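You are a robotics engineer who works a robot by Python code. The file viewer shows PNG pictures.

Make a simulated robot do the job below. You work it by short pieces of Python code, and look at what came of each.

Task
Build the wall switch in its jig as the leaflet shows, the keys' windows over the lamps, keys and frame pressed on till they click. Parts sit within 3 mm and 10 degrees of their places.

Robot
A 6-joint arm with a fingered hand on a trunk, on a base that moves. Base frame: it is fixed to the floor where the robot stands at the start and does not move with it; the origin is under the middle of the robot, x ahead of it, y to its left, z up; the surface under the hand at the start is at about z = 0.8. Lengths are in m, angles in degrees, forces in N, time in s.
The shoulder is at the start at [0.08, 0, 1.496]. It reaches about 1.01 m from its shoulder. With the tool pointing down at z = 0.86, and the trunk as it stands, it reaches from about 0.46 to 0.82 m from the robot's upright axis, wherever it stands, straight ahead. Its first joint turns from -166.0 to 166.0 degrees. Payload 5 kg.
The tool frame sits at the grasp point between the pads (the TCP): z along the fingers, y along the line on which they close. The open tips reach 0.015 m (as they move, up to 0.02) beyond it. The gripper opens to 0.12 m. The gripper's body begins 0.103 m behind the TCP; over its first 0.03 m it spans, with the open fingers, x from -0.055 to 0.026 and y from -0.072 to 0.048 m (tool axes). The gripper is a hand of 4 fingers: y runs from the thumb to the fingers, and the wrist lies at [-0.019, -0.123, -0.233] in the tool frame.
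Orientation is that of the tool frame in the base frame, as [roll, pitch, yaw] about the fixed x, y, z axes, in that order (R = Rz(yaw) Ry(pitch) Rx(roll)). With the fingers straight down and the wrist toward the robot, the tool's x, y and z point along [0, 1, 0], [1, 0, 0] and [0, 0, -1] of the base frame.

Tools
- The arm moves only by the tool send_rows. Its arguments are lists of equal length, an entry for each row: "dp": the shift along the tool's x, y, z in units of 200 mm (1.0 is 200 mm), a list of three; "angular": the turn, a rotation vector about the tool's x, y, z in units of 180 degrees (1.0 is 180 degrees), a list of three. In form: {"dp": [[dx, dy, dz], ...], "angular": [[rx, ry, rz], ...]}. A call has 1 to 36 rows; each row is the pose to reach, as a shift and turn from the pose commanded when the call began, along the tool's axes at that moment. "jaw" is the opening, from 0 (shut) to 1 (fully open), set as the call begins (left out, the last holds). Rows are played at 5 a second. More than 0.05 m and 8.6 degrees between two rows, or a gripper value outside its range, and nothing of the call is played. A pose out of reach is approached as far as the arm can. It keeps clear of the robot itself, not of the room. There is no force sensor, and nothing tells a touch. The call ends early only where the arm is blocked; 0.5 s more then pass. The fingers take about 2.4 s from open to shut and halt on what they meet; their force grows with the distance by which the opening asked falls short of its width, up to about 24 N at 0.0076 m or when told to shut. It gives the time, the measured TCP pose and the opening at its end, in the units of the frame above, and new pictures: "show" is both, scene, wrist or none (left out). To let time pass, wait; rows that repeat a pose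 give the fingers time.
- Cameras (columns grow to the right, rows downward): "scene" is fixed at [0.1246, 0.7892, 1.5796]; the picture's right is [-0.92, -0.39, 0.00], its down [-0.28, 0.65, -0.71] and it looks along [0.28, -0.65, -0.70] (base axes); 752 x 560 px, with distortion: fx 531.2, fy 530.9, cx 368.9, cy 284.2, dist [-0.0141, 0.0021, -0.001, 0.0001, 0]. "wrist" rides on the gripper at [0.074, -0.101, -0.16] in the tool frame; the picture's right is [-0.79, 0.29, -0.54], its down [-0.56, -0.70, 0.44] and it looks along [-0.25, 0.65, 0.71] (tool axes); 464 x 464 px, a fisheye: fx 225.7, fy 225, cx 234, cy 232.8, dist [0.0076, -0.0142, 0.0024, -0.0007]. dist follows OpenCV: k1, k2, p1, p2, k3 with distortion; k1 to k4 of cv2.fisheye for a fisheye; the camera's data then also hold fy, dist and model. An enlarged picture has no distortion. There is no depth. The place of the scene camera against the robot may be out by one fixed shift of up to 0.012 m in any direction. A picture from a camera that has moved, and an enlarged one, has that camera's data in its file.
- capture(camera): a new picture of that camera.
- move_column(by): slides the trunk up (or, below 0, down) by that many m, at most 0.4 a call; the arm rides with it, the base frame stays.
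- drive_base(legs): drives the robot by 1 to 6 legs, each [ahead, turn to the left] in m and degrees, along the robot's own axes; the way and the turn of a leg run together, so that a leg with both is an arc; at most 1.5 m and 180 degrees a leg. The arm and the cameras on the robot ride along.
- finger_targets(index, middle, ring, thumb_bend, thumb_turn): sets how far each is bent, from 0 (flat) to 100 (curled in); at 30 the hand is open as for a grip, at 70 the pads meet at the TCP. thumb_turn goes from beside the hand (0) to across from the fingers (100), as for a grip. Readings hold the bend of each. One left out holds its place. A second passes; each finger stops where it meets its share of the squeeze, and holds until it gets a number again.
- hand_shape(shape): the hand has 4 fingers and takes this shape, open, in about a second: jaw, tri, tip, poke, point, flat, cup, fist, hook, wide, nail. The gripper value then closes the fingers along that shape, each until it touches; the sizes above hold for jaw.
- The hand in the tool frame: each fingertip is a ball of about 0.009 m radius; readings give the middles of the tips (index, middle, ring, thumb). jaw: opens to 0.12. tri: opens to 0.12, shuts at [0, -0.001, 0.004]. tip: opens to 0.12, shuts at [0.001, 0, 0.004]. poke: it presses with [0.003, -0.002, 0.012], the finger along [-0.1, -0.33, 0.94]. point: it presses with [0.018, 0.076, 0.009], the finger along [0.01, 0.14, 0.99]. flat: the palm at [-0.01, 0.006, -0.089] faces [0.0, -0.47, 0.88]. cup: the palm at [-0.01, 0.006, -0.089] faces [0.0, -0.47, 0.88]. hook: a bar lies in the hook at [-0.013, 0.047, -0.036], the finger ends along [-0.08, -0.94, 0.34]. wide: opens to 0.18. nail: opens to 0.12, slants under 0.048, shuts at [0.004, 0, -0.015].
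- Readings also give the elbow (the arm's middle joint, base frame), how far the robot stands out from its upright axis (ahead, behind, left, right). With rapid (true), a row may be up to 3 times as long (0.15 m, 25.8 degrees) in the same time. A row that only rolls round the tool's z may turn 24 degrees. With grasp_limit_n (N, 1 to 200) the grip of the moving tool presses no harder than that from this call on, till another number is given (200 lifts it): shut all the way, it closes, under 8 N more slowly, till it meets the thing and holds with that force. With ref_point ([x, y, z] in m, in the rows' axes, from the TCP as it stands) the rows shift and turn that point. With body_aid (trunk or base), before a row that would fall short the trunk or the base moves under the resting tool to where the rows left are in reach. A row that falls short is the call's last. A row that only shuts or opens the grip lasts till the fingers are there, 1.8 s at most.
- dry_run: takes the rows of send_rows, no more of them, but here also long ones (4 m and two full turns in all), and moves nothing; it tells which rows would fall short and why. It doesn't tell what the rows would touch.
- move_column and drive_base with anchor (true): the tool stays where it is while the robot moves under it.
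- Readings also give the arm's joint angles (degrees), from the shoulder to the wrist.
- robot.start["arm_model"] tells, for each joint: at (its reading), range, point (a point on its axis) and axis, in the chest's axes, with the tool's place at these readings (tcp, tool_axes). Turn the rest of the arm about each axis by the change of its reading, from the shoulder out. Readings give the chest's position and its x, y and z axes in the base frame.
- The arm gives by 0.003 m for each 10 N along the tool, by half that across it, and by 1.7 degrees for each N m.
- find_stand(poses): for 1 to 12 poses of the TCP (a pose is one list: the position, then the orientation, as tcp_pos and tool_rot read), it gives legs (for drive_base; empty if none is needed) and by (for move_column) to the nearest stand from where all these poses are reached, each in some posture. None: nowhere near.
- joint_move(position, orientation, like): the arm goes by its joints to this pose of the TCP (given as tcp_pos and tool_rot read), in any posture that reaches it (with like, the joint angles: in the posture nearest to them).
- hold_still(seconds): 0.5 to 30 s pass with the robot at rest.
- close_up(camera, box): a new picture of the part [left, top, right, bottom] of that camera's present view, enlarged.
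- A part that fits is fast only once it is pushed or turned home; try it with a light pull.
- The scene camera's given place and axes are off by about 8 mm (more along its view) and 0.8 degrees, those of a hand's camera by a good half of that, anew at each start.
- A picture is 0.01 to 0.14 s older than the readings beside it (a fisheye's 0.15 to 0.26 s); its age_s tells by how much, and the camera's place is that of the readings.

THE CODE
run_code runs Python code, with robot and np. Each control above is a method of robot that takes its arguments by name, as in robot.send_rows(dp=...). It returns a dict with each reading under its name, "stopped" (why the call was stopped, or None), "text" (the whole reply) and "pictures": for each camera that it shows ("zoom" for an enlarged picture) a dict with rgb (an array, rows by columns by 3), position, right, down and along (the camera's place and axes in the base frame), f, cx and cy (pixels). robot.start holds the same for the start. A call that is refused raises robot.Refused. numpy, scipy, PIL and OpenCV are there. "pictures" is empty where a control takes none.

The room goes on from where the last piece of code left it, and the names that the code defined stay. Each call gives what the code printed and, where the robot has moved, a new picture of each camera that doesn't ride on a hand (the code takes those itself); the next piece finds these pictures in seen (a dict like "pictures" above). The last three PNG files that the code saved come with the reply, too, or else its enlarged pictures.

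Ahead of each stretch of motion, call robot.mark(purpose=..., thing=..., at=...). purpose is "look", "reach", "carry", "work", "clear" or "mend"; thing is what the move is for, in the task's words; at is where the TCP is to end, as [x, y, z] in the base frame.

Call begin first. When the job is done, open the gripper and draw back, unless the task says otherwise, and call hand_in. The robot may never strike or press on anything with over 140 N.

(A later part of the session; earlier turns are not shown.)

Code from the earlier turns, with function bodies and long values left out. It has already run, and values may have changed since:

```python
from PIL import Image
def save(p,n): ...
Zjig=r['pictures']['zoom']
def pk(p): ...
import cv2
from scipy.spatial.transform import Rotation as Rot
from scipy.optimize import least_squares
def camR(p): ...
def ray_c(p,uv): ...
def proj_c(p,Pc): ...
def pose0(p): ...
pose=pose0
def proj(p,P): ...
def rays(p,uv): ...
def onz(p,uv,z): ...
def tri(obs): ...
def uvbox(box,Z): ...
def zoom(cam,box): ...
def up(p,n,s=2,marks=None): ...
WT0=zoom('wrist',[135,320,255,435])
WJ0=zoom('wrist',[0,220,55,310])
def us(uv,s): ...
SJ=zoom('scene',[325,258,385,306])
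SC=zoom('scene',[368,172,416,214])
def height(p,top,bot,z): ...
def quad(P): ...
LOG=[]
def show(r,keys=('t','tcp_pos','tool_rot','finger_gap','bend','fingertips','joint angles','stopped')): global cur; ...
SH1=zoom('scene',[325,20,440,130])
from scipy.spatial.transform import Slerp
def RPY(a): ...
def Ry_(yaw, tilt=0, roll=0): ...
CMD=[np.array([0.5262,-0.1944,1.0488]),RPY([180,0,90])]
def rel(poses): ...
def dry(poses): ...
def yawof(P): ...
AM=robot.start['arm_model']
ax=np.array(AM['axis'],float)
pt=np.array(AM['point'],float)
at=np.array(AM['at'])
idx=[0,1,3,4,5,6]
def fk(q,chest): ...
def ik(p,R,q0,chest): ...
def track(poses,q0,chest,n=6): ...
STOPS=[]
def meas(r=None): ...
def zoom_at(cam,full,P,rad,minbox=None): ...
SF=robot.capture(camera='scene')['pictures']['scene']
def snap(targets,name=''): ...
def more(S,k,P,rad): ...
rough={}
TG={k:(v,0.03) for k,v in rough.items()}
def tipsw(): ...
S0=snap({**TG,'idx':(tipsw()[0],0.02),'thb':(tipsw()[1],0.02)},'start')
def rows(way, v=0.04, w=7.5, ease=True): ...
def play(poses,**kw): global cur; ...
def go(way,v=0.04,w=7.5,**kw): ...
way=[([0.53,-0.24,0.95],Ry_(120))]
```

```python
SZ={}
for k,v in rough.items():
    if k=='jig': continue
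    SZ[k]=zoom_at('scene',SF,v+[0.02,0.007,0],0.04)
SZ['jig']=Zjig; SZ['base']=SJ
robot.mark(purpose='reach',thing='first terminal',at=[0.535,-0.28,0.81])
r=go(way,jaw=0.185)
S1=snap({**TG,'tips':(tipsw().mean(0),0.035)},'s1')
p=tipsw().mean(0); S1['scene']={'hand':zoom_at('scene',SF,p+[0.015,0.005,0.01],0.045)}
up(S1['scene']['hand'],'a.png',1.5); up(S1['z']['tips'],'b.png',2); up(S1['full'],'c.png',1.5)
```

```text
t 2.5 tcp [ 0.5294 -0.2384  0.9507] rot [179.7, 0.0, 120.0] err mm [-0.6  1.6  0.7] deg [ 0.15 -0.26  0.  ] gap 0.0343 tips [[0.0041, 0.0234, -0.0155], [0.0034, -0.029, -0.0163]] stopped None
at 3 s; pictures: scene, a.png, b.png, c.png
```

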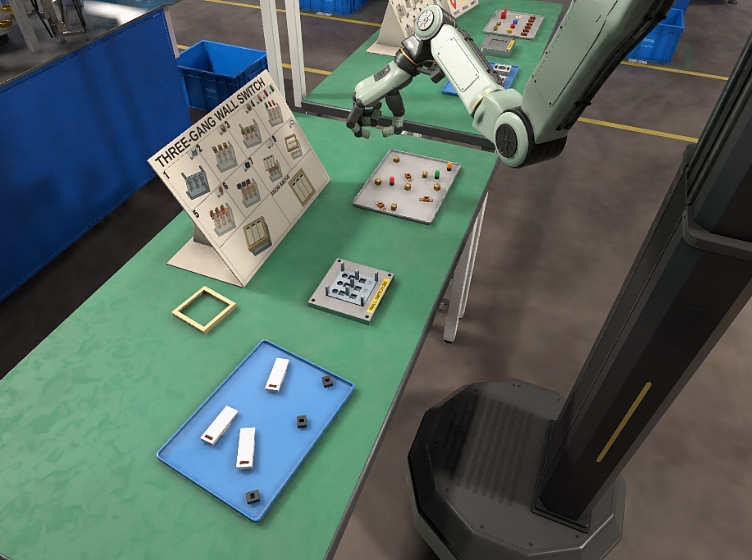

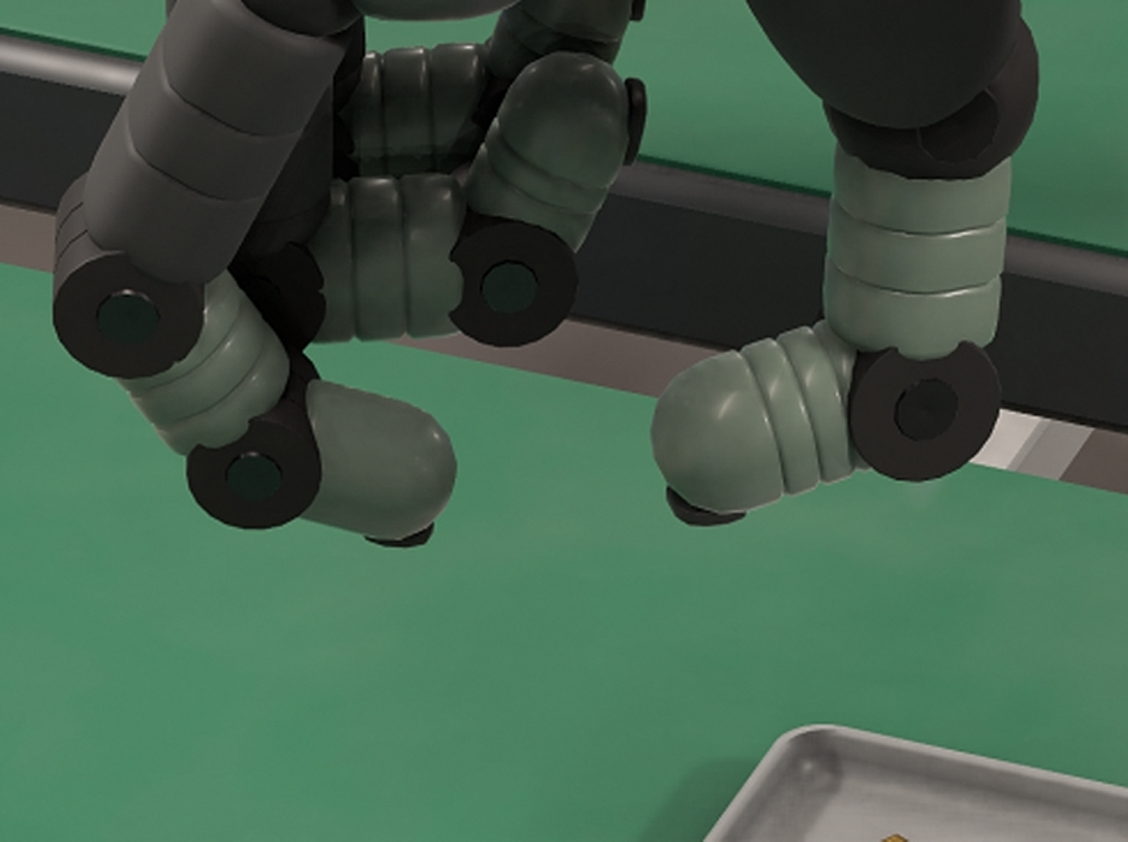

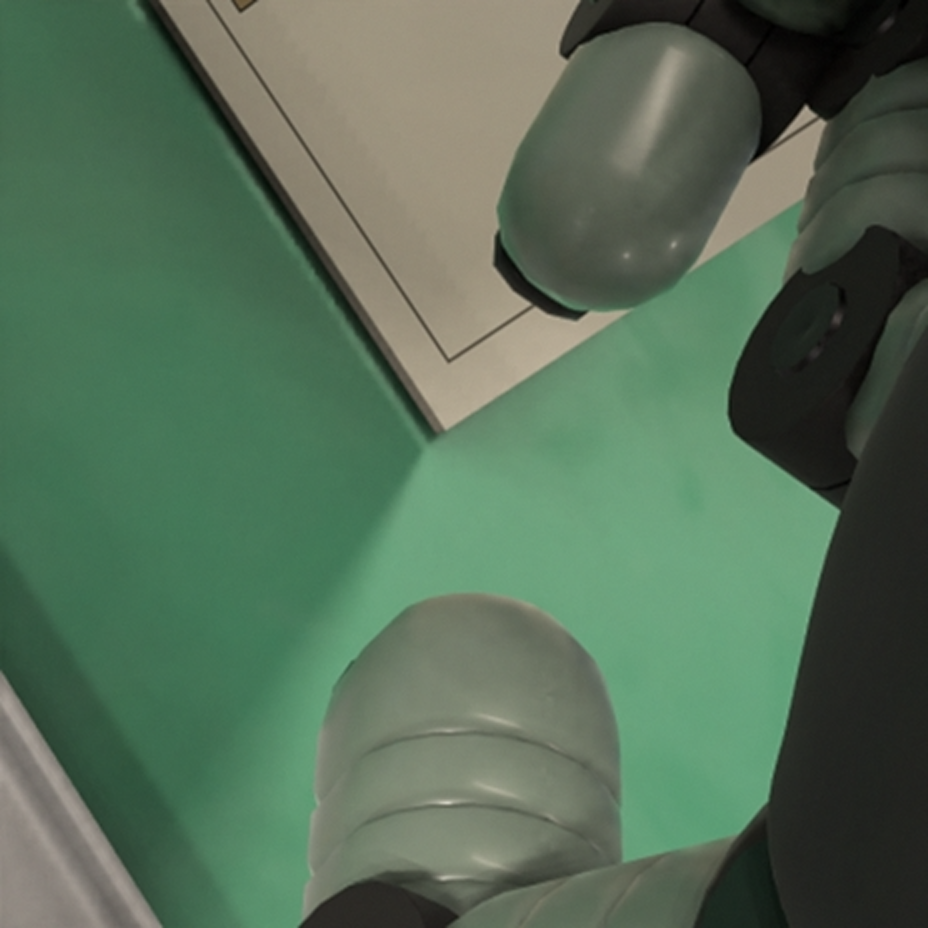

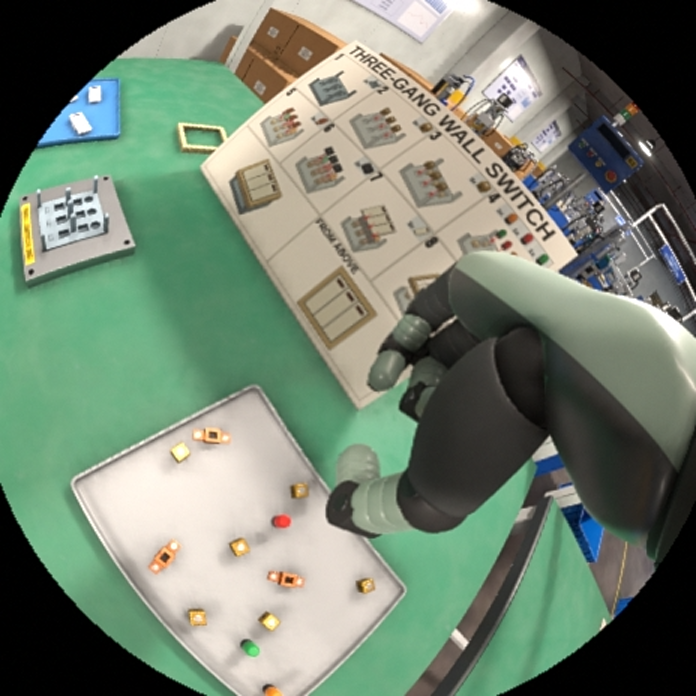

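```python
from scipy import ndimage as ndi
def rectify(p,C,half,res=0.0001,yaw=0):
    n=int(2*half/res); a=(np.arange(n)-(n-1)/2)*res
    c,s=np.cos(np.radians(yaw)),np.sin(np.radians(yaw))
    X,Y=np.meshgrid(-a,-a,indexing='ij')   # rows: -x, cols: -y
    P=np.c_[C[0]+c*X.ravel()-s*Y.ravel(),C[1]+s*X.ravel()+c*Y.ravel(),np.full(n*n,C[2])]
    m=proj(p,P).reshape(n,n,2).astype(np.float32)
    return cv2.remap(p['rgb'],m[...,0],m[...,1],cv2.INTER_CUBIC),P.reshape(n,n,3)
def discs(p,C,half=0.035,amin=12,amax=45):
    im,P=rectify(p,C,half)
    f=im.astype(float); sat=(f[...,0]-f[...,2])/(f[...,0]+1)
    metal=(sat>0.36)&(f[...,0]>f[...,1])
    holes=ndi.binary_fill_holes(ndi.binary_closing(metal,iterations=1))&~metal
    L,n=ndi.label(holes); out=[]
    for i in range(1,n+1):
        m=L==i; a=m.sum()*0.01
        if amin<a<amax and f[m].mean()>95:
            ev=np.linalg.eigvalsh(np.cov(P[m][:,:2].T))
            if ev[1]/ev[0]<1.3: out.append((P[m].mean(0),a))
    return out
def mosaic(ims,n,cols=4,size=300):
    ims=[cv2.resize(i,(size,int(size*i.shape[0]/i.shape[1])),interpolation=cv2.INTER_AREA if i.shape[1]>size else cv2.INTER_CUBIC) for i in ims]
    h=max(i.shape[0] for i in ims); rows_=-(-len(ims)//cols); M=np.zeros((rows_*h,cols*size,3),np.uint8)
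    for k,i in enumerate(ims): M[k//cols*h:k//cols*h+i.shape[0],k%cols*size:(k%cols+1)*size]=i
    Image.fromarray(M).save(n)
for k in ['A','B','C','D','E','F','R1','R2','R3']:
    C=rough[k].copy()
    if k[0]=='R': C[2]=0.805
    print(k)
    for nm,p,off in [('s0',S0['z'].get(k),0),('s1',S1['z'].get(k),0),('sc',SZ[k],np.array([0.02,0.007,0]))]:
        if p is not None: print('   ',nm,[(d[0][:2].round(4).tolist(),round(d[1],1)) for d in discs(p,C+off,0.022 if k[0]=='R' else 0.016,8)])
up(S1['z']['jig'],'a.png',2)
print(robot.capture(camera='scene').keys())
```

```text
A
    s0 []
    s1 [([0.5343, -0.4019], np.float64(39.2))]
    sc [([0.5482, -0.394], np.float64(38.7))]
B
    s0 [([0.5324, -0.282], np.float64(36.5))]
    s1 [([0.5378, -0.2786], np.float64(37.9))]
    sc [([0.5529, -0.2759], np.float64(38.4))]
C
    s0 [([0.4533, -0.2913], np.float64(36.5))]
    s1 [([0.4582, -0.2877], np.float64(36.6))]
    sc [([0.4752, -0.2841], np.float64(38.1))]
D
    s0 [([0.4307, -0.3626], np.float64(36.8))]
    s1 [([0.4355, -0.3591], np.float64(36.8))]
    sc [([0.453, -0.353], np.float64(38.0))]
E
    s0 [([0.3833, -0.321], np.float64(36.8))]
    s1 [([0.3879, -0.3173], np.float64(36.8))]
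    sc [([0.4066, -0.3121], np.float64(38.2))]
F
    s0 [([0.4547, -0.1961], np.float64(35.9))]
    s1 [([0.4596, -0.1923], np.float64(36.5))]
    sc [([0.4768, -0.1913], np.float64(37.5))]
R1
    s0 [([0.5005, -0.2031], np.float64(23.3)), ([0.4789, -0.1888], np.float64(23.1))]
    s1 [([0.5056, -0.1994], np.float64(23.9)), ([0.484, -0.1851], np.float64(24.0))]
    sc [([0.5008, -0.1841], np.float64(24.7))]
R2
    s0 [([0.4789, -0.3536], np.float64(24.5)), ([0.4629, -0.3332], np.float64(24.6))]
    s1 [([0.4839, -0.3503], np.float64(24.5)), ([0.4678, -0.3298], np.float64(24.4))]
    sc [([0.4844, -0.3243], np.float64(21.3))]
R3
    s0 [([0.4059, -0.2612], np.float64(23.5)), ([0.3811, -0.2683], np.float64(24.0))]
    s1 [([0.4106, -0.2576], np.float64(23.0)), ([0.3856, -0.2646], np.float64(23.6))]
    sc [([0.4288, -0.2542], np.float64(25.0)), ([0.4043, -0.2608], np.float64(24.6))]
dict_keys(['stopped', 'text', 'taken', 'pictures'])
at 3 s; pictures: a.png
```

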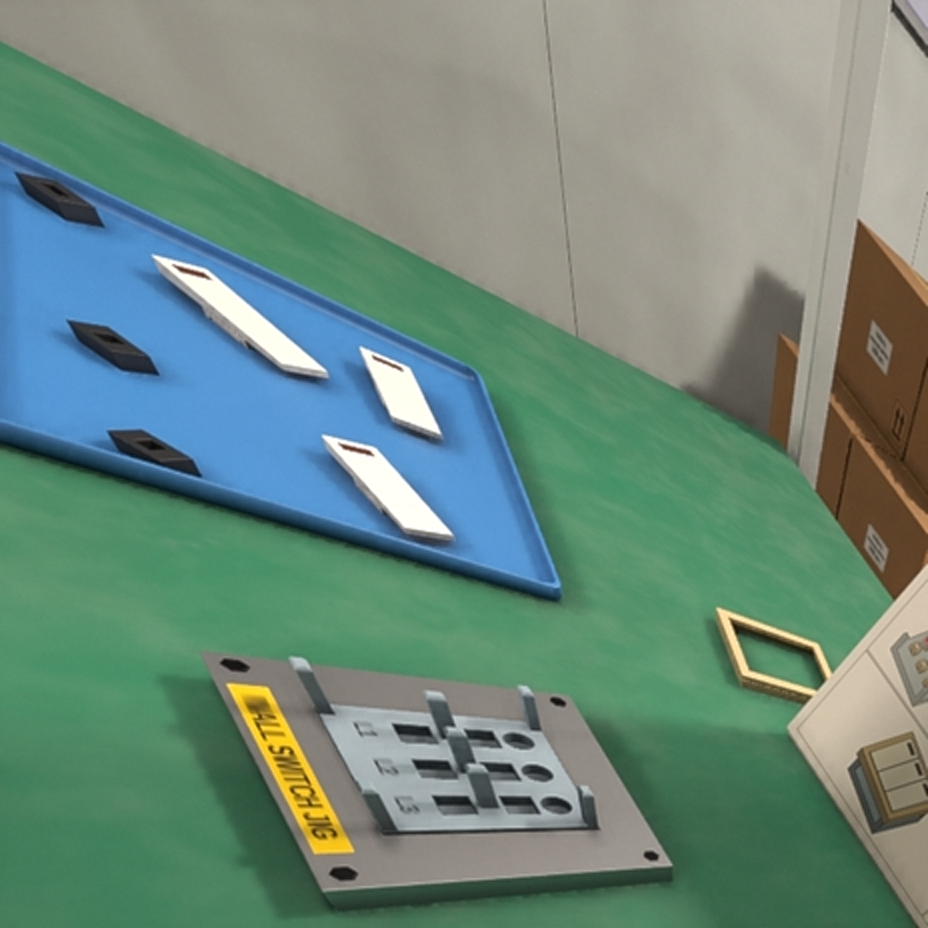

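```python
print([ (k,Z['position'].round(4).tolist()) for k,Z in list(S1['z'].items())[::4]],S1['full']['position'])
robot.mark(purpose='reach',thing='first terminal',at=[0.54,-0.277,0.816])
r=robot.hand_shape(shape='tip'); show(r)
r=go([([0.541,-0.276,0.865],Ry_(152,8))],v=0.02,w=3.2,jaw=0.185)
for k in rough:
    if k!='jig': rough[k]=rough[k]+[0.005,0.004,0]
TG={k:(v,0.025) for k,v in rough.items()}; TG['jig']=(rough['jig'],0.08); TG['base']=(rough['jig'],0.045)
S2=snap({**TG,'tips':(tipsw().mean(0),0.035)},'s2')
p=tipsw().mean(0); S2['scene']={'hand':zoom_at('scene',SF,p+[0.015,0.005,0.0],0.055)}
up(S2['scene']['hand'],'a.png',1.5); up(S2['z']['tips'],'b.png',2); up(S2['full'],'c.png',1.5)
```

```text
[('A', [0.4043, -0.2248, 1.1106]), ('E', [0.4047, -0.2251, 1.1104]), ('R3', [0.4047, -0.2251, 1.1104]), ('base', [0.4047, -0.2251, 1.1104])] [ 0.4043 -0.2248  1.1106]
{'t': 3.7, 'tcp_pos': [0.5294, -0.2384, 0.9506], 'tool_rot': [179.8, 0.2, 119.9], 'finger_gap': 0.1094, 'bend': [31.0, 93.0, 95.0, 34.0, 97.0], 'fingertips': [[0.0003, 0.0664, 0.0041], [-0.012, -0.0037, -0.0559], [-0.0328, -0.0091, -0.0649], [0.0008, -0.0681, 0.0029]], 'joint angles': [42.0, 14.5, 0.0, 94.1, 35.2, -94.3, -64.8], 'stopped': None}
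t 6.4 tcp [ 0.5406 -0.2754  0.8655] rot [-179.8, -8.2, 151.9] err mm [-0.4  0.6  0.5] deg [-0.08  0.27 -0.07] gap 0.0215 tips [[0.0005, 0.0197, 0.005], [-0.0003, -0.0218, 0.004]] stopped None
at 6 s; pictures: scene, a.png, b.png, c.png
```

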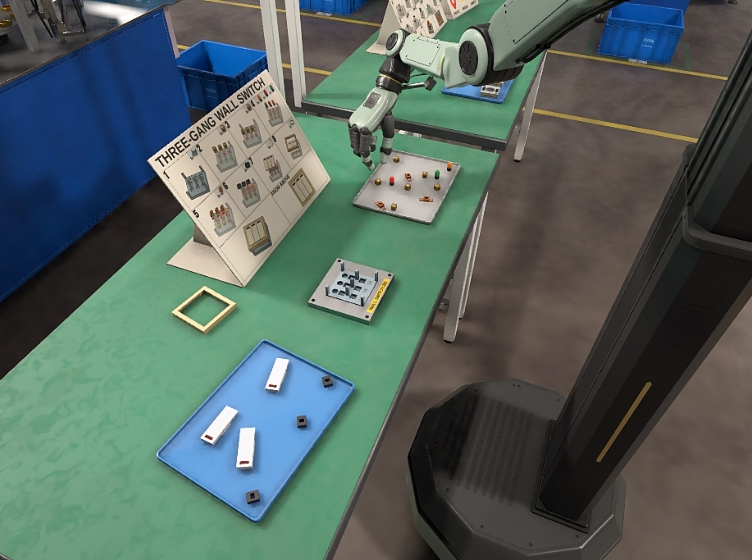

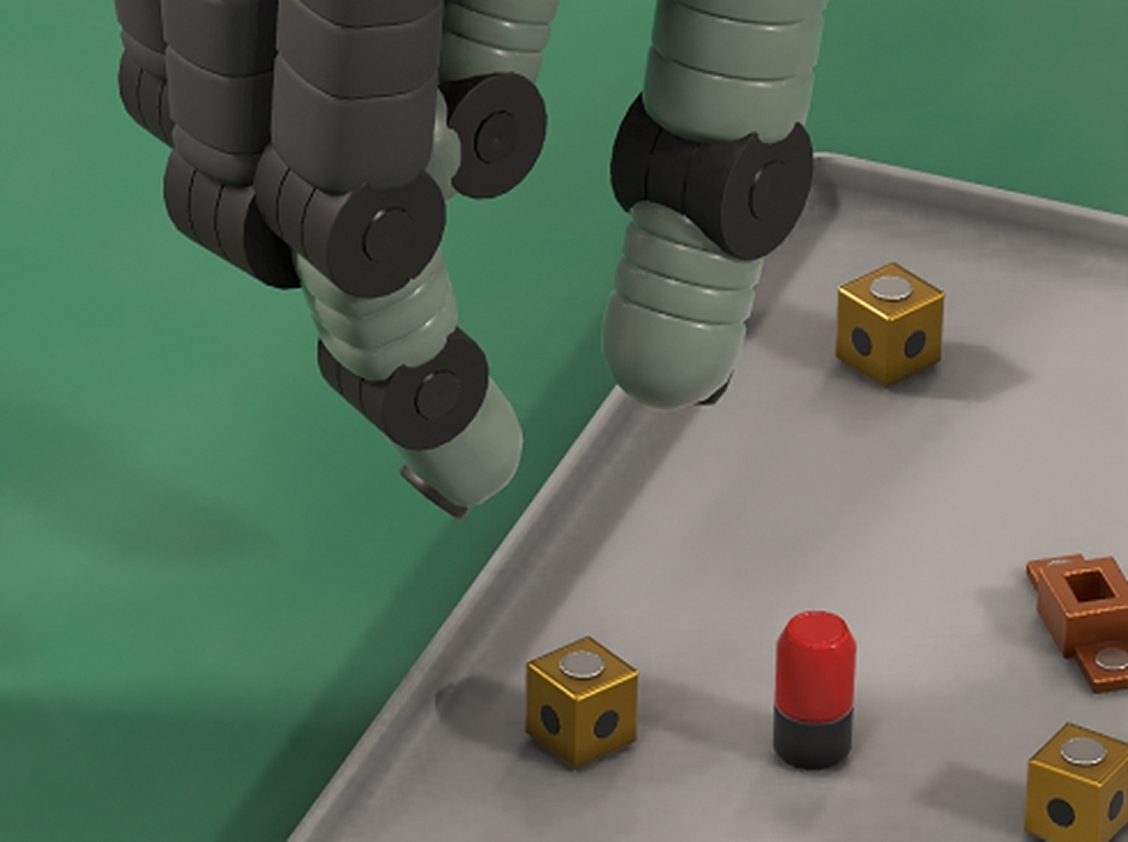

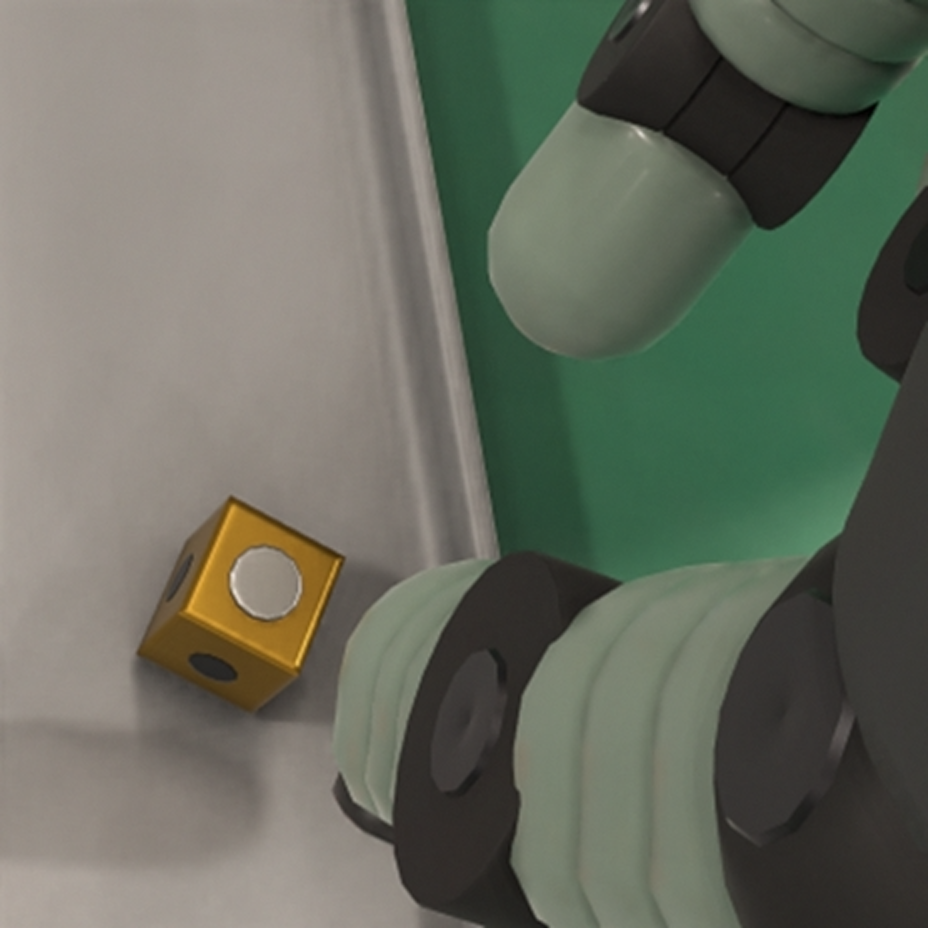

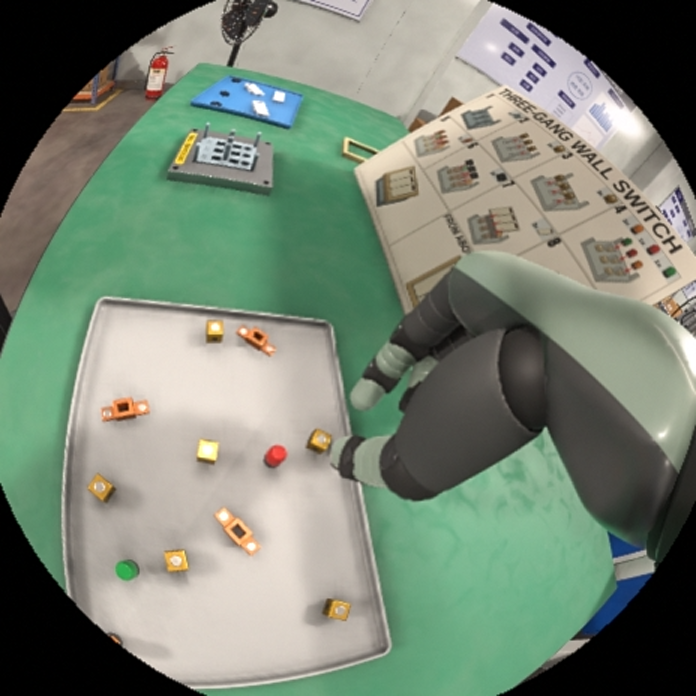

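```python
def blob_dark(p,C,half=0.012):
    im,P=rectify(p,C,half); g=im.astype(float).mean(2)
    th=(np.percentile(g,3)+np.median(g))/2
    m=(g<th)&(g>1)&(im[...,1].astype(int)-im[...,0]<12); L,n=ndi.label(ndi.binary_fill_holes(m)); best=None
    for i in range(1,n+1):
        k=L==i;a=k.sum()*0.01
        if 25<a<130 and not(k[0].any() or k[-1].any() or k[:,0].any() or k[:,-1].any()):
            if best is None or a>best[1]: best=(P[k].mean(0),a)
    return best
OBS=[] # (name,picture,uv)
PT={}
def addobs(name,p,X): OBS.append((name,p,proj(p,X)[0]))
ref={'A':(0.5343,-0.4019,.816),'B':(0.5378,-0.2786,.816),'C':(0.4582,-0.2877,.816),'D':(0.4355,-0.3591,.816),'E':(0.3879,-0.3173,.816),'F':(0.4596,-0.1923,.816),
'R1b':(0.5056,-0.1994,.805),'R1a':(0.484,-0.1851,.805),'R2b':(0.4839,-0.3503,.805),'R2a':(0.4678,-0.3298,.805),'R3a':(0.4106,-0.2576,.805),'R3b':(0.3856,-0.2646,.805)}
ref={k:np.array(v) for k,v in ref.items()}
for k,C in ref.items():
    kk=k[:2]
    for nm,p,off in [('s0',S0['z'].get(kk),[-.005,-.0035,0]),('s1',S1['z'].get(kk),0),('s2',S2['z'].get(kk),0),('sc',SZ[kk],[0.017,0.004,0])]:
        if p is None or (nm=='s1' and k=='A') or (nm=='sc' and k in('R1b','R2b','R2a')): continue
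        d=[x for x in discs(p,C+off,0.016,18) if np.linalg.norm(x[0]-C-off)<0.008]
        if d: addobs(k,p,d[0][0])
        else: print('no',k,nm)
bolts={'bFL':(132,343),'bFR':(293,98),'bNR':(607,186),'bNL':(466,445)}
for k,uv in bolts.items():
    C=onz(Zjig,uv,0.816)[0]; b=blob_dark(Zjig,C); addobs(k,Zjig,b[0]); ref[k]=C+[-0.018,-0.002,0]
for k,uv in {'bFL':(246,57),'bFR':(830,328),'bNR':(243,804)}.items():
    WJ0['stop']=0; b=blob_dark(WJ0,onz(WJ0,us(uv,2),0.816)[0]); print(k,b); addobs(k,WJ0,b[0])
for k,uv in {'bFL':(558,701),'bFR':(651,856),'bNR':(343,874),'bNL':(234,665)}.items():
    OBS.append((k,S1['z']['jig'],us(uv,2)))
up(S2['z']['jig'],'a.png',2)
print([ (k,Z['position'].round(4).tolist()) for k,Z in list(S2['z'].items())[::4]],S2['full']['position'])
for S in STOPS:
    o,R=pose0(S['z']['jig']); p,Rt=S['tool']; print(Rt.inv().apply(o-p),(Rt.inv()*Rot.from_matrix(R)).as_rotvec(degrees=True))
```

```text
no A s0
bFL (array([0.4882, 0.161 , 0.816 ]), np.float64(45.09))
bFR (array([0.4909, 0.036 , 0.816 ]), np.float64(43.27))
bNR (array([0.3751, 0.0336, 0.816 ]), np.float64(44.17))
[('A', [0.4484, -0.3408, 1.0352]), ('E', [0.4484, -0.3408, 1.0352]), ('R3', [0.4484, -0.3408, 1.0352]), ('base', [0.4484, -0.3408, 1.0352])] [ 0.4484 -0.3408  1.0352]
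[ 0.0745 -0.1031 -0.1617] [-34.9437  48.0443 140.5484]
[ 0.0739 -0.1005 -0.1602] [-34.9544  47.9889 140.5275]
[ 0.0742 -0.1017 -0.1604] [-34.9309  48.0146 140.4888]
at 6 s; pictures: a.png
```

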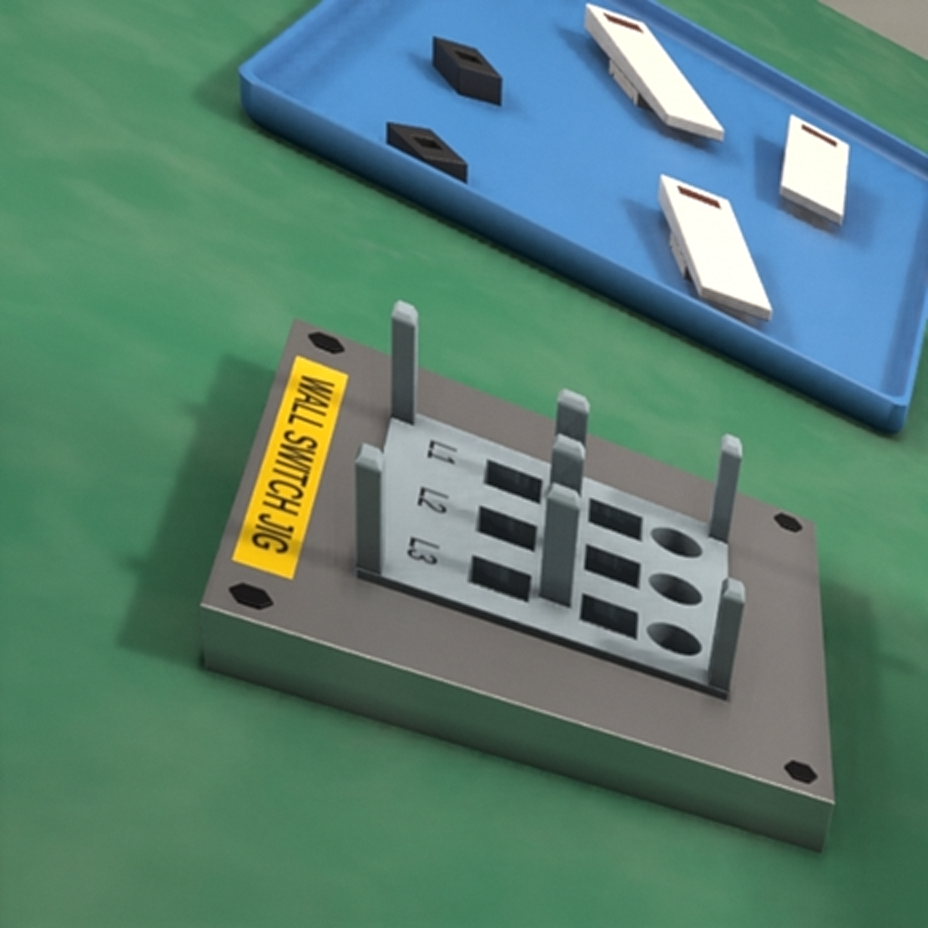

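```python
for k,uv in {'bFL':(789,522),'bFR':(801,772),'bNR':(251,596),'bNL':(326,343)}.items():
    OBS.append((k,S2['z']['jig'],us(uv,2)))
def T(p,R): return (np.array(p,float),R)
def mul(a,b): return (a[0]+a[1].apply(b[0]),a[1]*b[1])
def inv(a): return (-a[1].inv().apply(a[0]),a[1].inv())
def vec(x): return (np.array(x[:3]),Rot.from_rotvec(x[3:6]))
def log(a): return np.r_[a[0],a[1].as_rotvec()]
def given(p):
    o,R=pose0(p); return (o,Rot.from_matrix(R))
for S in STOPS: S['given']=given(S['z']['jig'])
HE0=(np.array([0.074,-0.1012,-0.1603]),Rot.from_rotvec([-34.943,48.016,140.52],degrees=True))
SC0=given(SF)
def grp(k): return 'b' if k[0]=='b' else ('R' if k[0]=='R' else 'c')
def BA(useCMD=False,verbose=True):
    names=sorted({o[0] for o in OBS}); ns=len(STOPS)
    x0=np.r_[np.zeros(12+6*ns),[0.816,0.805,0.816],np.concatenate([ref[k][:2] for k in names])]
    def unpack(x):
        HE=mul(HE0,vec(x[:6])); sc=mul(SC0,vec(x[6:12]))
        tools=[mul(S['cmd'],vec(x[12+6*i:18+6*i])) for i,S in enumerate(STOPS)]
        zs=dict(zip('cRb',x[12+6*ns:15+6*ns])); xy=x[15+6*ns:].reshape(-1,2)
        return HE,sc,tools,{k:np.r_[xy[i],zs[grp(k)]] for i,k in enumerate(names)}
    dirs=[ray_c(p,uv)[0] for k,p,uv in OBS]
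    def f(x):
        HE,sc,tools,pts=unpack(x); cams=[inv(mul(t,HE)) for t in tools]; isc=inv(sc); res=[]
        for (k,p,uv),d in zip(OBS,dirs):
            c=cams[p['stop']] if 'stop' in p else isc
            v=c[0]+c[1].apply(pts[k]); e=v-d*(v@d)
            res.append(e/(0.00012 if k[0]!='b' else 0.0003))
        res.append(x[:3]/0.003);res.append(x[3:6]/np.radians(0.4));res.append(x[6:9]/0.01);res.append(x[9:12]/np.radians(0.7))
        for S,t in zip(STOPS,tools):
            e=log(mul(inv(S['tool']),t)); res.append(e[:3]/0.0008);res.append(e[3:]/np.radians(0.15))
            e=log(mul(inv(mul(S['given'],inv(HE0))),t)); res.append(e[:3]/0.0008);res.append(e[3:]/np.radians(0.15))
        return np.concatenate(res)
    s=least_squares(f,x0,x_scale=0.001)
    HE,sc,tools,pts=unpack(s.x); cov=np.linalg.inv(s.jac.T@s.jac); sd=np.sqrt(np.diag(cov))
    if verbose:
        print('cost',s.cost,len(s.fun)); print('HE',s.x[:3]*1000,np.degrees(s.x[3:6]),'sd',sd[:3]*1000,np.degrees(sd[3:6]),HE[0]); print('SC',s.x[6:9]*1000,np.degrees(s.x[9:12]))
        for i,(S,t) in enumerate(zip(STOPS,tools)): print(i,'vs cmd',(t[0]-S['cmd'][0])*1000,np.degrees((t[1]*S['cmd'][1].inv()).as_rotvec()),'vs read',(t[0]-S['tool'][0])*1000,np.degrees((t[1]*S['tool'][1].inv()).as_rotvec()))
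        for k,v in pts.items(): print(k,v)
        print(np.linalg.norm(s.fun[:3*len(OBS)].reshape(-1,3),axis=1).round(1))
    return HE,sc,tools,pts
HE,SCp,tools,pts=BA()
```

```text
cost 9.622953368638939 222
HE [-1.006  -2.6548  2.7408] [ 0.2167 -0.3362  0.4272] sd [1.7768 1.8397 1.9497] [0.1523 0.1587 0.2069] [ 0.0756 -0.0978 -0.159 ]
SC [11.6661 -2.9101  1.3795] [-0.0542  0.2488 -0.2659]
0 vs cmd [-1.0233  0.423   0.8159] [ 0.0304 -0.0327 -0.0454] vs read [-0.9233  0.423   0.7159] [ 0.0304 -0.0327 -0.0454]
1 vs cmd [0.0195 1.4047 0.893 ] [ 0.045  -0.2312 -0.0075] vs read [ 0.6195 -0.1953  0.193 ] [-0.105   0.0286 -0.0077]
2 vs cmd [-0.8969  0.5897  0.3227] [-0.0016  0.3182 -0.0393] vs read [-0.4969 -0.0103 -0.1773] [0.0792 0.0486 0.0323]
A [ 0.529  -0.3883  0.8255]
B [ 0.5337 -0.2714  0.8255]
C [ 0.4571 -0.2802  0.8255]
D [ 0.4352 -0.3486  0.8255]
E [ 0.3895 -0.3086  0.8255]
F [ 0.4587 -0.1883  0.8255]
R1a [ 0.4823 -0.1812  0.8144]
R1b [ 0.5031 -0.1951  0.8144]
R2a [ 0.4664 -0.3206  0.8144]
R2b [ 0.4818 -0.3403  0.8144]
R3a [ 0.4113 -0.2512  0.8144]
R3b [ 0.3872 -0.258   0.8144]
bFL [0.4927 0.1627 0.8222]
bFR [0.495  0.0387 0.8222]
bNL [0.3787 0.1603 0.8222]
bNR [0.3811 0.0365 0.8222]
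[0.3 0.4 0.4 0.6 0.4 0.3 0.1 0.1 0.1 0.1 0.1 0.1 0.2 0.3 0.4 0.4 0.4 0.3 0.2 0.2 0.2 0.3 0.2 0.1 0.2 0.2 0.2 0.3 0.2 0.1 0.2 0.3 0.2 0.2 0.1 0.2 0.3 0.2 0.3
 0.4 0.2 0.3 0.2 0.5 0.3 0.3 0.4 0.1 0.4 0.3 0.6 0.7 0.6 0.3 0.2 0.2 0.1 0.5]
at 6 s; pictures: none, as the robot has not moved
```

```python
for S,t in zip(STOPS,tools): S['est']=t
def pose(p):
    if 'fix' in p: c=p['fix']
    elif 'stop' in p: c=mul(STOPS[p['stop']]['est'],HE)
    elif np.linalg.norm(np.array(p['position'])-SC0[0])<1e-3: c=SCp
    else: c=mul(STOPS[0]['est'],HE)
    return c[0],c[1].as_matrix()
def edge_search(p,uv,nrm,w,sig=0.8,pol=None):
    if 'f32' not in p: p['f32']=np.sqrt(cv2.GaussianBlur(p['rgb'].astype(np.float32),(0,0),sig)+4)*12
    s=np.arange(-w-1,w+1.01,0.5); tg=np.c_[-nrm[:,1],nrm[:,0]]
    prof=0
    for t in (-2,-1,0,1,2):
        m=(uv[:,None,:]+s[None,:,None]*nrm[:,None,:]+t*tg[:,None,:]).astype(np.float32)
        prof=prof+cv2.remap(p['f32'],m[...,0],m[...,1],cv2.INTER_CUBIC,borderMode=cv2.BORDER_REPLICATE)/5
    d=prof[:,2:]-prof[:,:-2]; g=np.linalg.norm(d,axis=2); s=s[1:-1]
    if pol is not None: g=np.where(d.sum(2)*pol[:,None]>=0,g,0)
    gw=g*(1-0.3*(s/(w+1))**2); i=np.clip(gw.argmax(1),1,len(s)-2); r=np.arange(len(uv))
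    a,b,c=g[r,i-1],g[r,i],g[r,i+1]; den=a-2*b+c
    off=s[i]+0.5*np.clip(np.where(den<-1e-6,0.5*(a-c)/np.minimum(den,-1e-6),0),-1,1)
    H,W=p['rgb'].shape[:2]
    ok=(b>=a)&(b>=c)&(b>2.0)&(uv[:,0]>3)&(uv[:,0]<W-4)&(uv[:,1]>3)&(uv[:,1]<H-4)
    return uv+off[:,None]*nrm,ok,b
def pxscale(p,P):
    o,R=pose(p); Pc=(P-o)@R; return p['f']/Pc[:,2]  # px per m (approx.)
def efit(model,x0,pics,ws=(1.5,1.0,0.6,0.4),prior=None,vis=None,verbose=True):
    # model(x,pic)->(P,Tg) ; ws: search width in mm
    x=np.array(x0,float)
    for w in ws:
        M=[]
        for p in pics:
            P,Tg=model(x,p); uv=proj(p,P); t=proj(p,P+Tg*1e-4)-uv; t/=np.linalg.norm(t,axis=1,keepdims=True)+1e-12; n=np.c_[t[:,1],-t[:,0]]
            sc=np.median(pxscale(p,P))/1000
            m,ok,g=edge_search(p,uv,n,max(2,round(w*sc)))
            if vis is not None: ok&=vis(x,p,P)
            M.append((m,n,ok,sc))
        def f(x):
            res=[(((proj(p,model(x,p)[0])-m)*n).sum(1)/sc)[ok]/0.1 for p,(m,n,ok,sc) in zip(pics,M)]
            if prior is not None: res.append(prior(x))
            return np.concatenate(res)
        s=least_squares(f,x,loss='cauchy',f_scale=max(1,w*2.5),x_scale='jac'); x=s.x
    if verbose: print('  fit n',[int(m[2].sum()) for m in M],'med mm',round(float(np.median(np.abs(s.fun))*0.1),3),'inl',round(float(np.mean(np.abs(s.fun)<2)),2))
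    efit.M=M; efit.s=s
    return x
def draw(p,P,s=2,extra=None,crop=None):
    im=cv2.resize(p['rgb'],None,fx=s,fy=s,interpolation=cv2.INTER_CUBIC)
    for Q,col in [(P,(255,0,255))]+(extra or []):
        if len(Q)==0: continue
        for u in (proj(p,Q)+0.5)*s-0.5:
            if np.all(np.abs(u)<1e4): cv2.circle(im,(int(u[0]*8),int(u[1]*8)),9,col,-1,cv2.LINE_AA,3)
    if crop is not None:
        u=(proj(p,P)+0.5)*s; a=np.maximum(u.min(0)-crop,0).astype(int); b=(u.max(0)+crop).astype(int); im=im[a[1]:b[1],a[0]:b[0]]
    return im
def capsule_sil(c,ax,r,o,L=0.008,n=24,span=90):
    v=c-o; D=np.linalg.norm(v); v/=D; e1=-(ax-v*(ax@v)); e1/=np.linalg.norm(e1); e2=np.cross(v,e1)
    a=np.radians(np.linspace(-span,span,n)); rr=r*np.sqrt(1-(r/D)**2)
    P=c-v*r*r/D+rr*(np.cos(a)[:,None]*e1+np.sin(a)[:,None]*e2); Tg=-np.sin(a)[:,None]*e1+np.cos(a)[:,None]*e2
    l=np.linspace(0.001,L,6)[:,None]
    return np.r_[P,P[0]+l*ax,P[-1]+l*ax],np.r_[Tg,np.tile(ax,(12,1))]
def axv(a,b): 
    v=np.array([np.tan(a),np.tan(b),-1.0]); return v/np.linalg.norm(v)
t2=S2['est']
def fmodel(x,p):
    return capsule_sil(t2[0]+t2[1].apply(x[:3]),t2[1].apply(axv(x[3],x[4])),x[5],pose(p)[0])
pw,ps=S2['z']['tips'],S2['scene']['hand']
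i0=tri([(pw,us((595,255),2)),(ps,us((468,450),1.5))]); th0=tri([(pw,us((470,690),2)),(ps,us((672,340),1.5))]); print(i0,th0)
xi=np.r_[t2[1].inv().apply(i0[0]-t2[0]),0,0.5,0.008]; xt=np.r_[t2[1].inv().apply(th0[0]-t2[0]),0,-0.4,0.0095]; print(xi,xt)
xi=efit(fmodel,xi,[pw,ps],ws=(1.5,1,0.6,0.4)); xt=efit(fmodel,xt,[pw,ps],ws=(1.5,1,0.6,0.4))
print(xi[:3],np.degrees(xi[3:5]),xi[5]); print(xt[:3],np.degrees(xt[3:5]),xt[5])
Image.fromarray(draw(pw,np.r_[fmodel(xi,pw)[0],fmodel(xt,pw)[0]])).save('a.png');Image.fromarray(draw(ps,np.r_[fmodel(xi,ps)[0],fmodel(xt,ps)[0]],3,crop=120)).save('b.png')
```

```text
(array([ 0.5475, -0.2582,  0.8671]), [0.0006, 0.0006]) (array([ 0.5295, -0.2933,  0.8699]), [0.0004, 0.0004])
[ 0.0018  0.0187 -0.0016  0.      0.5     0.008 ] [ 0.0016 -0.0208 -0.0043  0.     -0.4     0.0095]
  fit n [34, 27] med mm 0.059 inl 0.89
  fit n [16, 30] med mm 0.135 inl 0.67
[ 0.0017  0.0189 -0.0023] [ 5.7242 29.2509] 0.008683519733553463
[ 0.0004 -0.0215 -0.0039] [ 10.0859 -19.6117] 0.010081528498905683
at 6 s; pictures: a.png, b.png
```

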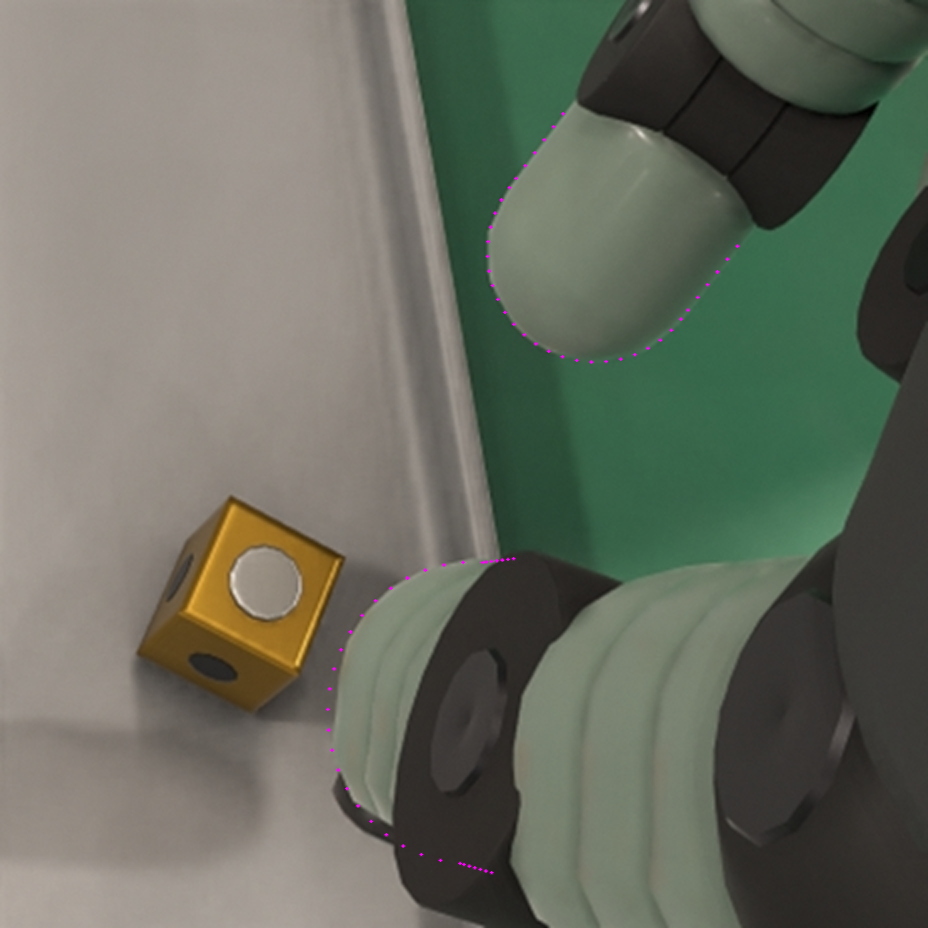

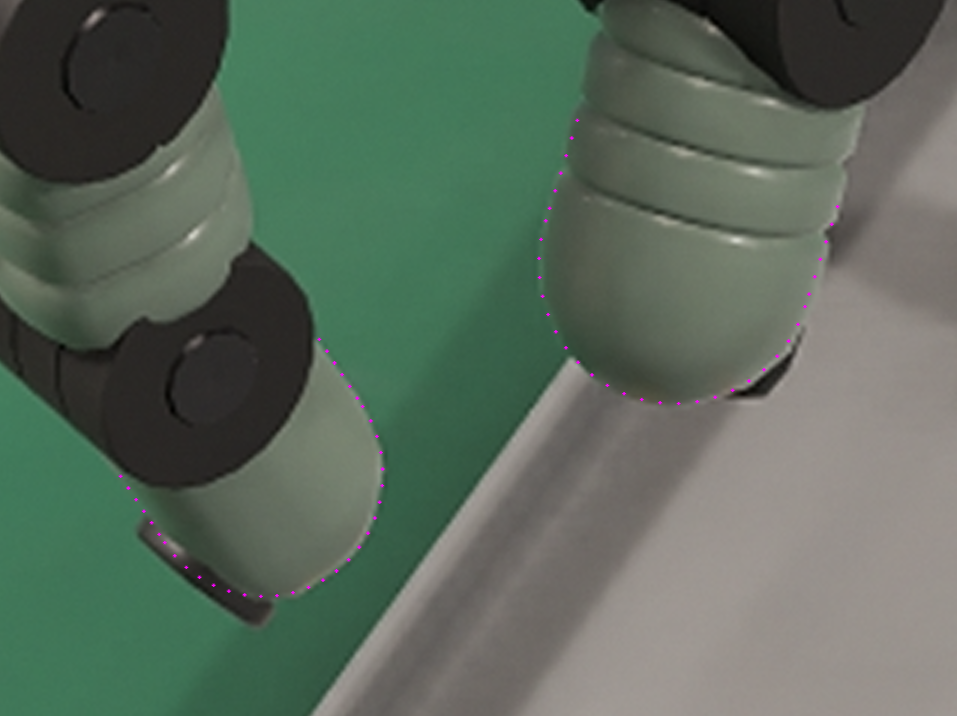

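```python
TIPC=[(mul(inv(HE),(xi[:3],Rot.identity()))[0],S2['tips'][0]),(mul(inv(HE),(xt[:3],Rot.identity()))[0],S2['tips'][3])]
def BA(verbose=True,stops=None):
    names=sorted({o[0] for o in OBS}); ST=stops or STOPS[:3]; ns=len(ST); sid={S['i']:j for j,S in enumerate(ST)}
    x0=np.r_[np.zeros(12+6*ns),[0.816,0.805,0.816],np.concatenate([ref[k][:2] for k in names])]
    def unpack(x):
        HE=mul(HE0,vec(x[:6])); sc=mul(SC0,vec(x[6:12]))
        tools=[mul(S['cmd'],vec(x[12+6*i:18+6*i])) for i,S in enumerate(ST)]
        zs=dict(zip('cRb',x[12+6*ns:15+6*ns])); xy=x[15+6*ns:].reshape(-1,2)
        return HE,sc,tools,{k:np.r_[xy[i],zs[grp(k)]] for i,k in enumerate(names)}
    dirs=[ray_c(p,uv)[0] for k,p,uv in OBS]
    def f(x):
        HE,sc,tools,pts=unpack(x); cams=[inv(mul(t,HE)) for t in tools]; isc=inv(sc); res=[]
        for (k,p,uv),d in zip(OBS,dirs):
            c=cams[sid[p['stop']]] if 'stop' in p else isc
            v=c[0]+c[1].apply(pts[k]); e=v-d*(v@d)
            res.append(e/(0.00006 if k[0]!='b' else 0.0002))
        res.append(x[:3]/[0.004,0.004,0.007]);res.append(x[3:6]/np.radians(0.4));res.append(x[6:9]/0.01);res.append(x[9:12]/np.radians(0.7))
        for c,t in TIPC: res.append((HE[0]+HE[1].apply(c)-t)/0.0007)
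        for S,t in zip(ST,tools):
            e=log(mul(inv(S['tool']),t)); res.append(e[:3]/0.0006);res.append(e[3:]/np.radians(0.1))
            e=log(mul(inv(mul(S['given'],inv(HE0))),t)); res.append(e[:3]/0.0008);res.append(e[3:]/np.radians(0.1))
        return np.concatenate(res)
    s=least_squares(f,x0,x_scale=0.001)
    HE,sc,tools,pts=unpack(s.x); cov=np.linalg.inv(s.jac.T@s.jac); sd=np.sqrt(np.diag(cov))
    if verbose:
        print('cost',s.cost,len(s.fun)); print('HE',s.x[:3]*1000,np.degrees(s.x[3:6]),'sd',sd[:3]*1000,np.degrees(sd[3:6]),HE[0]); print('SC',s.x[6:9]*1000,np.degrees(s.x[9:12]))
        for i,(S,t) in enumerate(zip(ST,tools)): print(i,'vs cmd',(t[0]-S['cmd'][0])*1000,np.degrees((t[1]*S['cmd'][1].inv()).as_rotvec()),'vs read',(t[0]-S['tool'][0])*1000,np.degrees((t[1]*S['tool'][1].inv()).as_rotvec()))
        print({k:v.round(4).tolist() for k,v in pts.items()})
        print([HE[0]+HE[1].apply(c) for c,t in TIPC])
    for S,t in zip(ST,tools): S['est']=t
    return HE,sc,tools,pts
HE,SCp,tools,pts=BA()
def seg(a,b,n=8,m=0.12):
    a=np.array(a,float);b=np.array(b,float);t=np.linspace(m,1-m,n)[:,None]; return a+(b-a)*t,np.tile((b-a)/np.linalg.norm(b-a),(n,1))
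def circ(c,r,n=20,e1=(1,0,0),e2=(0,1,0)):
    a=np.arange(n)[:,None]*2*np.pi/n; e1=np.array(e1,float);e2=np.array(e2,float)
    return np.array(c)+r*(np.cos(a)*e1+np.sin(a)*e2),-np.sin(a)*e1+np.cos(a)*e2
def rect(c,a,b,n=8,m=0.12):
    c=np.array(c,float); K=[c+[a/2,b/2,0],c+[-a/2,b/2,0],c+[-a/2,-b/2,0],c+[a/2,-b/2,0]]
    return cat([seg(K[i],K[(i+1)%4],n,m) for i in range(4)])
def cat(L): return np.concatenate([l[0] for l in L]),np.concatenate([l[1] for l in L])
def box_edges(c,size,o,n=8,inner=False,m=0.12):
    # silhouette (and inner) edges of a box, top centre c, seen from o (same frame)
    a,b,h=size; c=np.array(c,float); ce=c-[0,0,h/2]; hs=np.array([a,b,h])/2; L=[]
    for k in range(3):
        i,j=[q for q in range(3) if q!=k]
        for si in(-1,1):
            for sj in(-1,1):
                vi=si*(o[i]-ce[i])>hs[i]; vj=sj*(o[j]-ce[j])>hs[j]
                if (vi!=vj) or (inner and vi and vj):
                    p=ce.copy();p[i]+=si*hs[i];p[j]+=sj*hs[j];d=np.zeros(3);d[k]=hs[k]
                    L.append(seg(p-d,p+d,n,m))
    return cat(L)
def Rz(a): return Rot.from_euler('z',a,degrees=True)
def toW(Tp,PT_): return Tp[0]+Tp[1].apply(PT_[0]),Tp[1].apply(PT_[1])
def cube_edges(o,a,h,rd=0.00335,hd=0.0003):
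    L=[box_edges([0,0,0],(a,a,h),o),circ([0,0,hd],rd)]
    return cat(L)
cpics=[S2['z']['B'],S1['z']['B'],S0['z']['B'],SZ['B']]
T0=(pts['B'],Rz(-28.4))
def cm(x,p):
    Tp=(x[:3],Rz(x[3])); o=T0[1].inv().apply(pose(p)[0]-T0[0])
    return toW(Tp,cube_edges(o,x[4],x[5],x[6],x[7]))
xc=efit(cm,np.r_[pts['B']-[0,0,0.0003],-28.4,0.0116,0.013,0.0034,0.0003],cpics,ws=(0.8,0.5,0.4)); print(xc[:4],xc[4:]*1000)
mosaic([draw(p,cm(xc,p)[0],4,crop=50) for p in cpics],'a.png',2,550)
```

```text
cost 18.54964989300007 228
HE [-4.236   1.0374  8.4088] [ 0.2106 -0.358   0.4689] sd [0.5862 0.6682 0.473 ] [0.1276 0.133  0.1839] [ 0.0746 -0.0977 -0.1515]
SC [11.4237  0.3504 10.84  ] [-0.0673  0.2709 -0.248 ]
0 vs cmd [-0.8774  0.4015  0.4902] [ 0.0177 -0.0296 -0.0454] vs read [-0.7774  0.4015  0.3902] [ 0.0177 -0.0296 -0.0454]
1 vs cmd [-0.1998  1.6093  0.8386] [ 0.0382 -0.2267 -0.0021] vs read [0.4002 0.0093 0.1386] [-0.1118  0.0331 -0.0023]
2 vs cmd [-0.6038  0.3548  0.5185] [ 0.0125  0.3098 -0.0366] vs read [-0.2038 -0.2452  0.0185] [0.0933 0.0402 0.035 ]
{'A': [0.5288, -0.3881, 0.819], 'B': [0.5335, -0.2717, 0.819], 'C': [0.4572, -0.2804, 0.819], 'D': [0.4354, -0.3485, 0.819], 'E': [0.3898, -0.3087, 0.819], 'F': [0.4588, -0.1888, 0.819], 'R1a': [0.4823, -0.1818, 0.808], 'R1b': [0.5031, -0.1956, 0.808], 'R2a': [0.4664, -0.3206, 0.808], 'R2b': [0.4818, -0.3402, 0.808], 'R3a': [0.4116, -0.2515, 0.808], 'R3b': [0.3876, -0.2582, 0.808], 'bFL': [0.4928, 0.161, 0.8159], 'bFR': [0.495, 0.0374, 0.8159], 'bNL': [0.3792, 0.1587, 0.8159], 'bNR': [0.3816, 0.0352, 0.8159]}
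[array([0.0008, 0.019 , 0.0052]), array([-0.0005, -0.0214,  0.0036])]
  fit n [63, 59, 59, 62] med mm 0.063 inl 0.91
[  0.5335  -0.2717   0.8186 -29.0302] [11.7744 12.2819  3.2986  0.4032]
at 6 s; pictures: a.png
```

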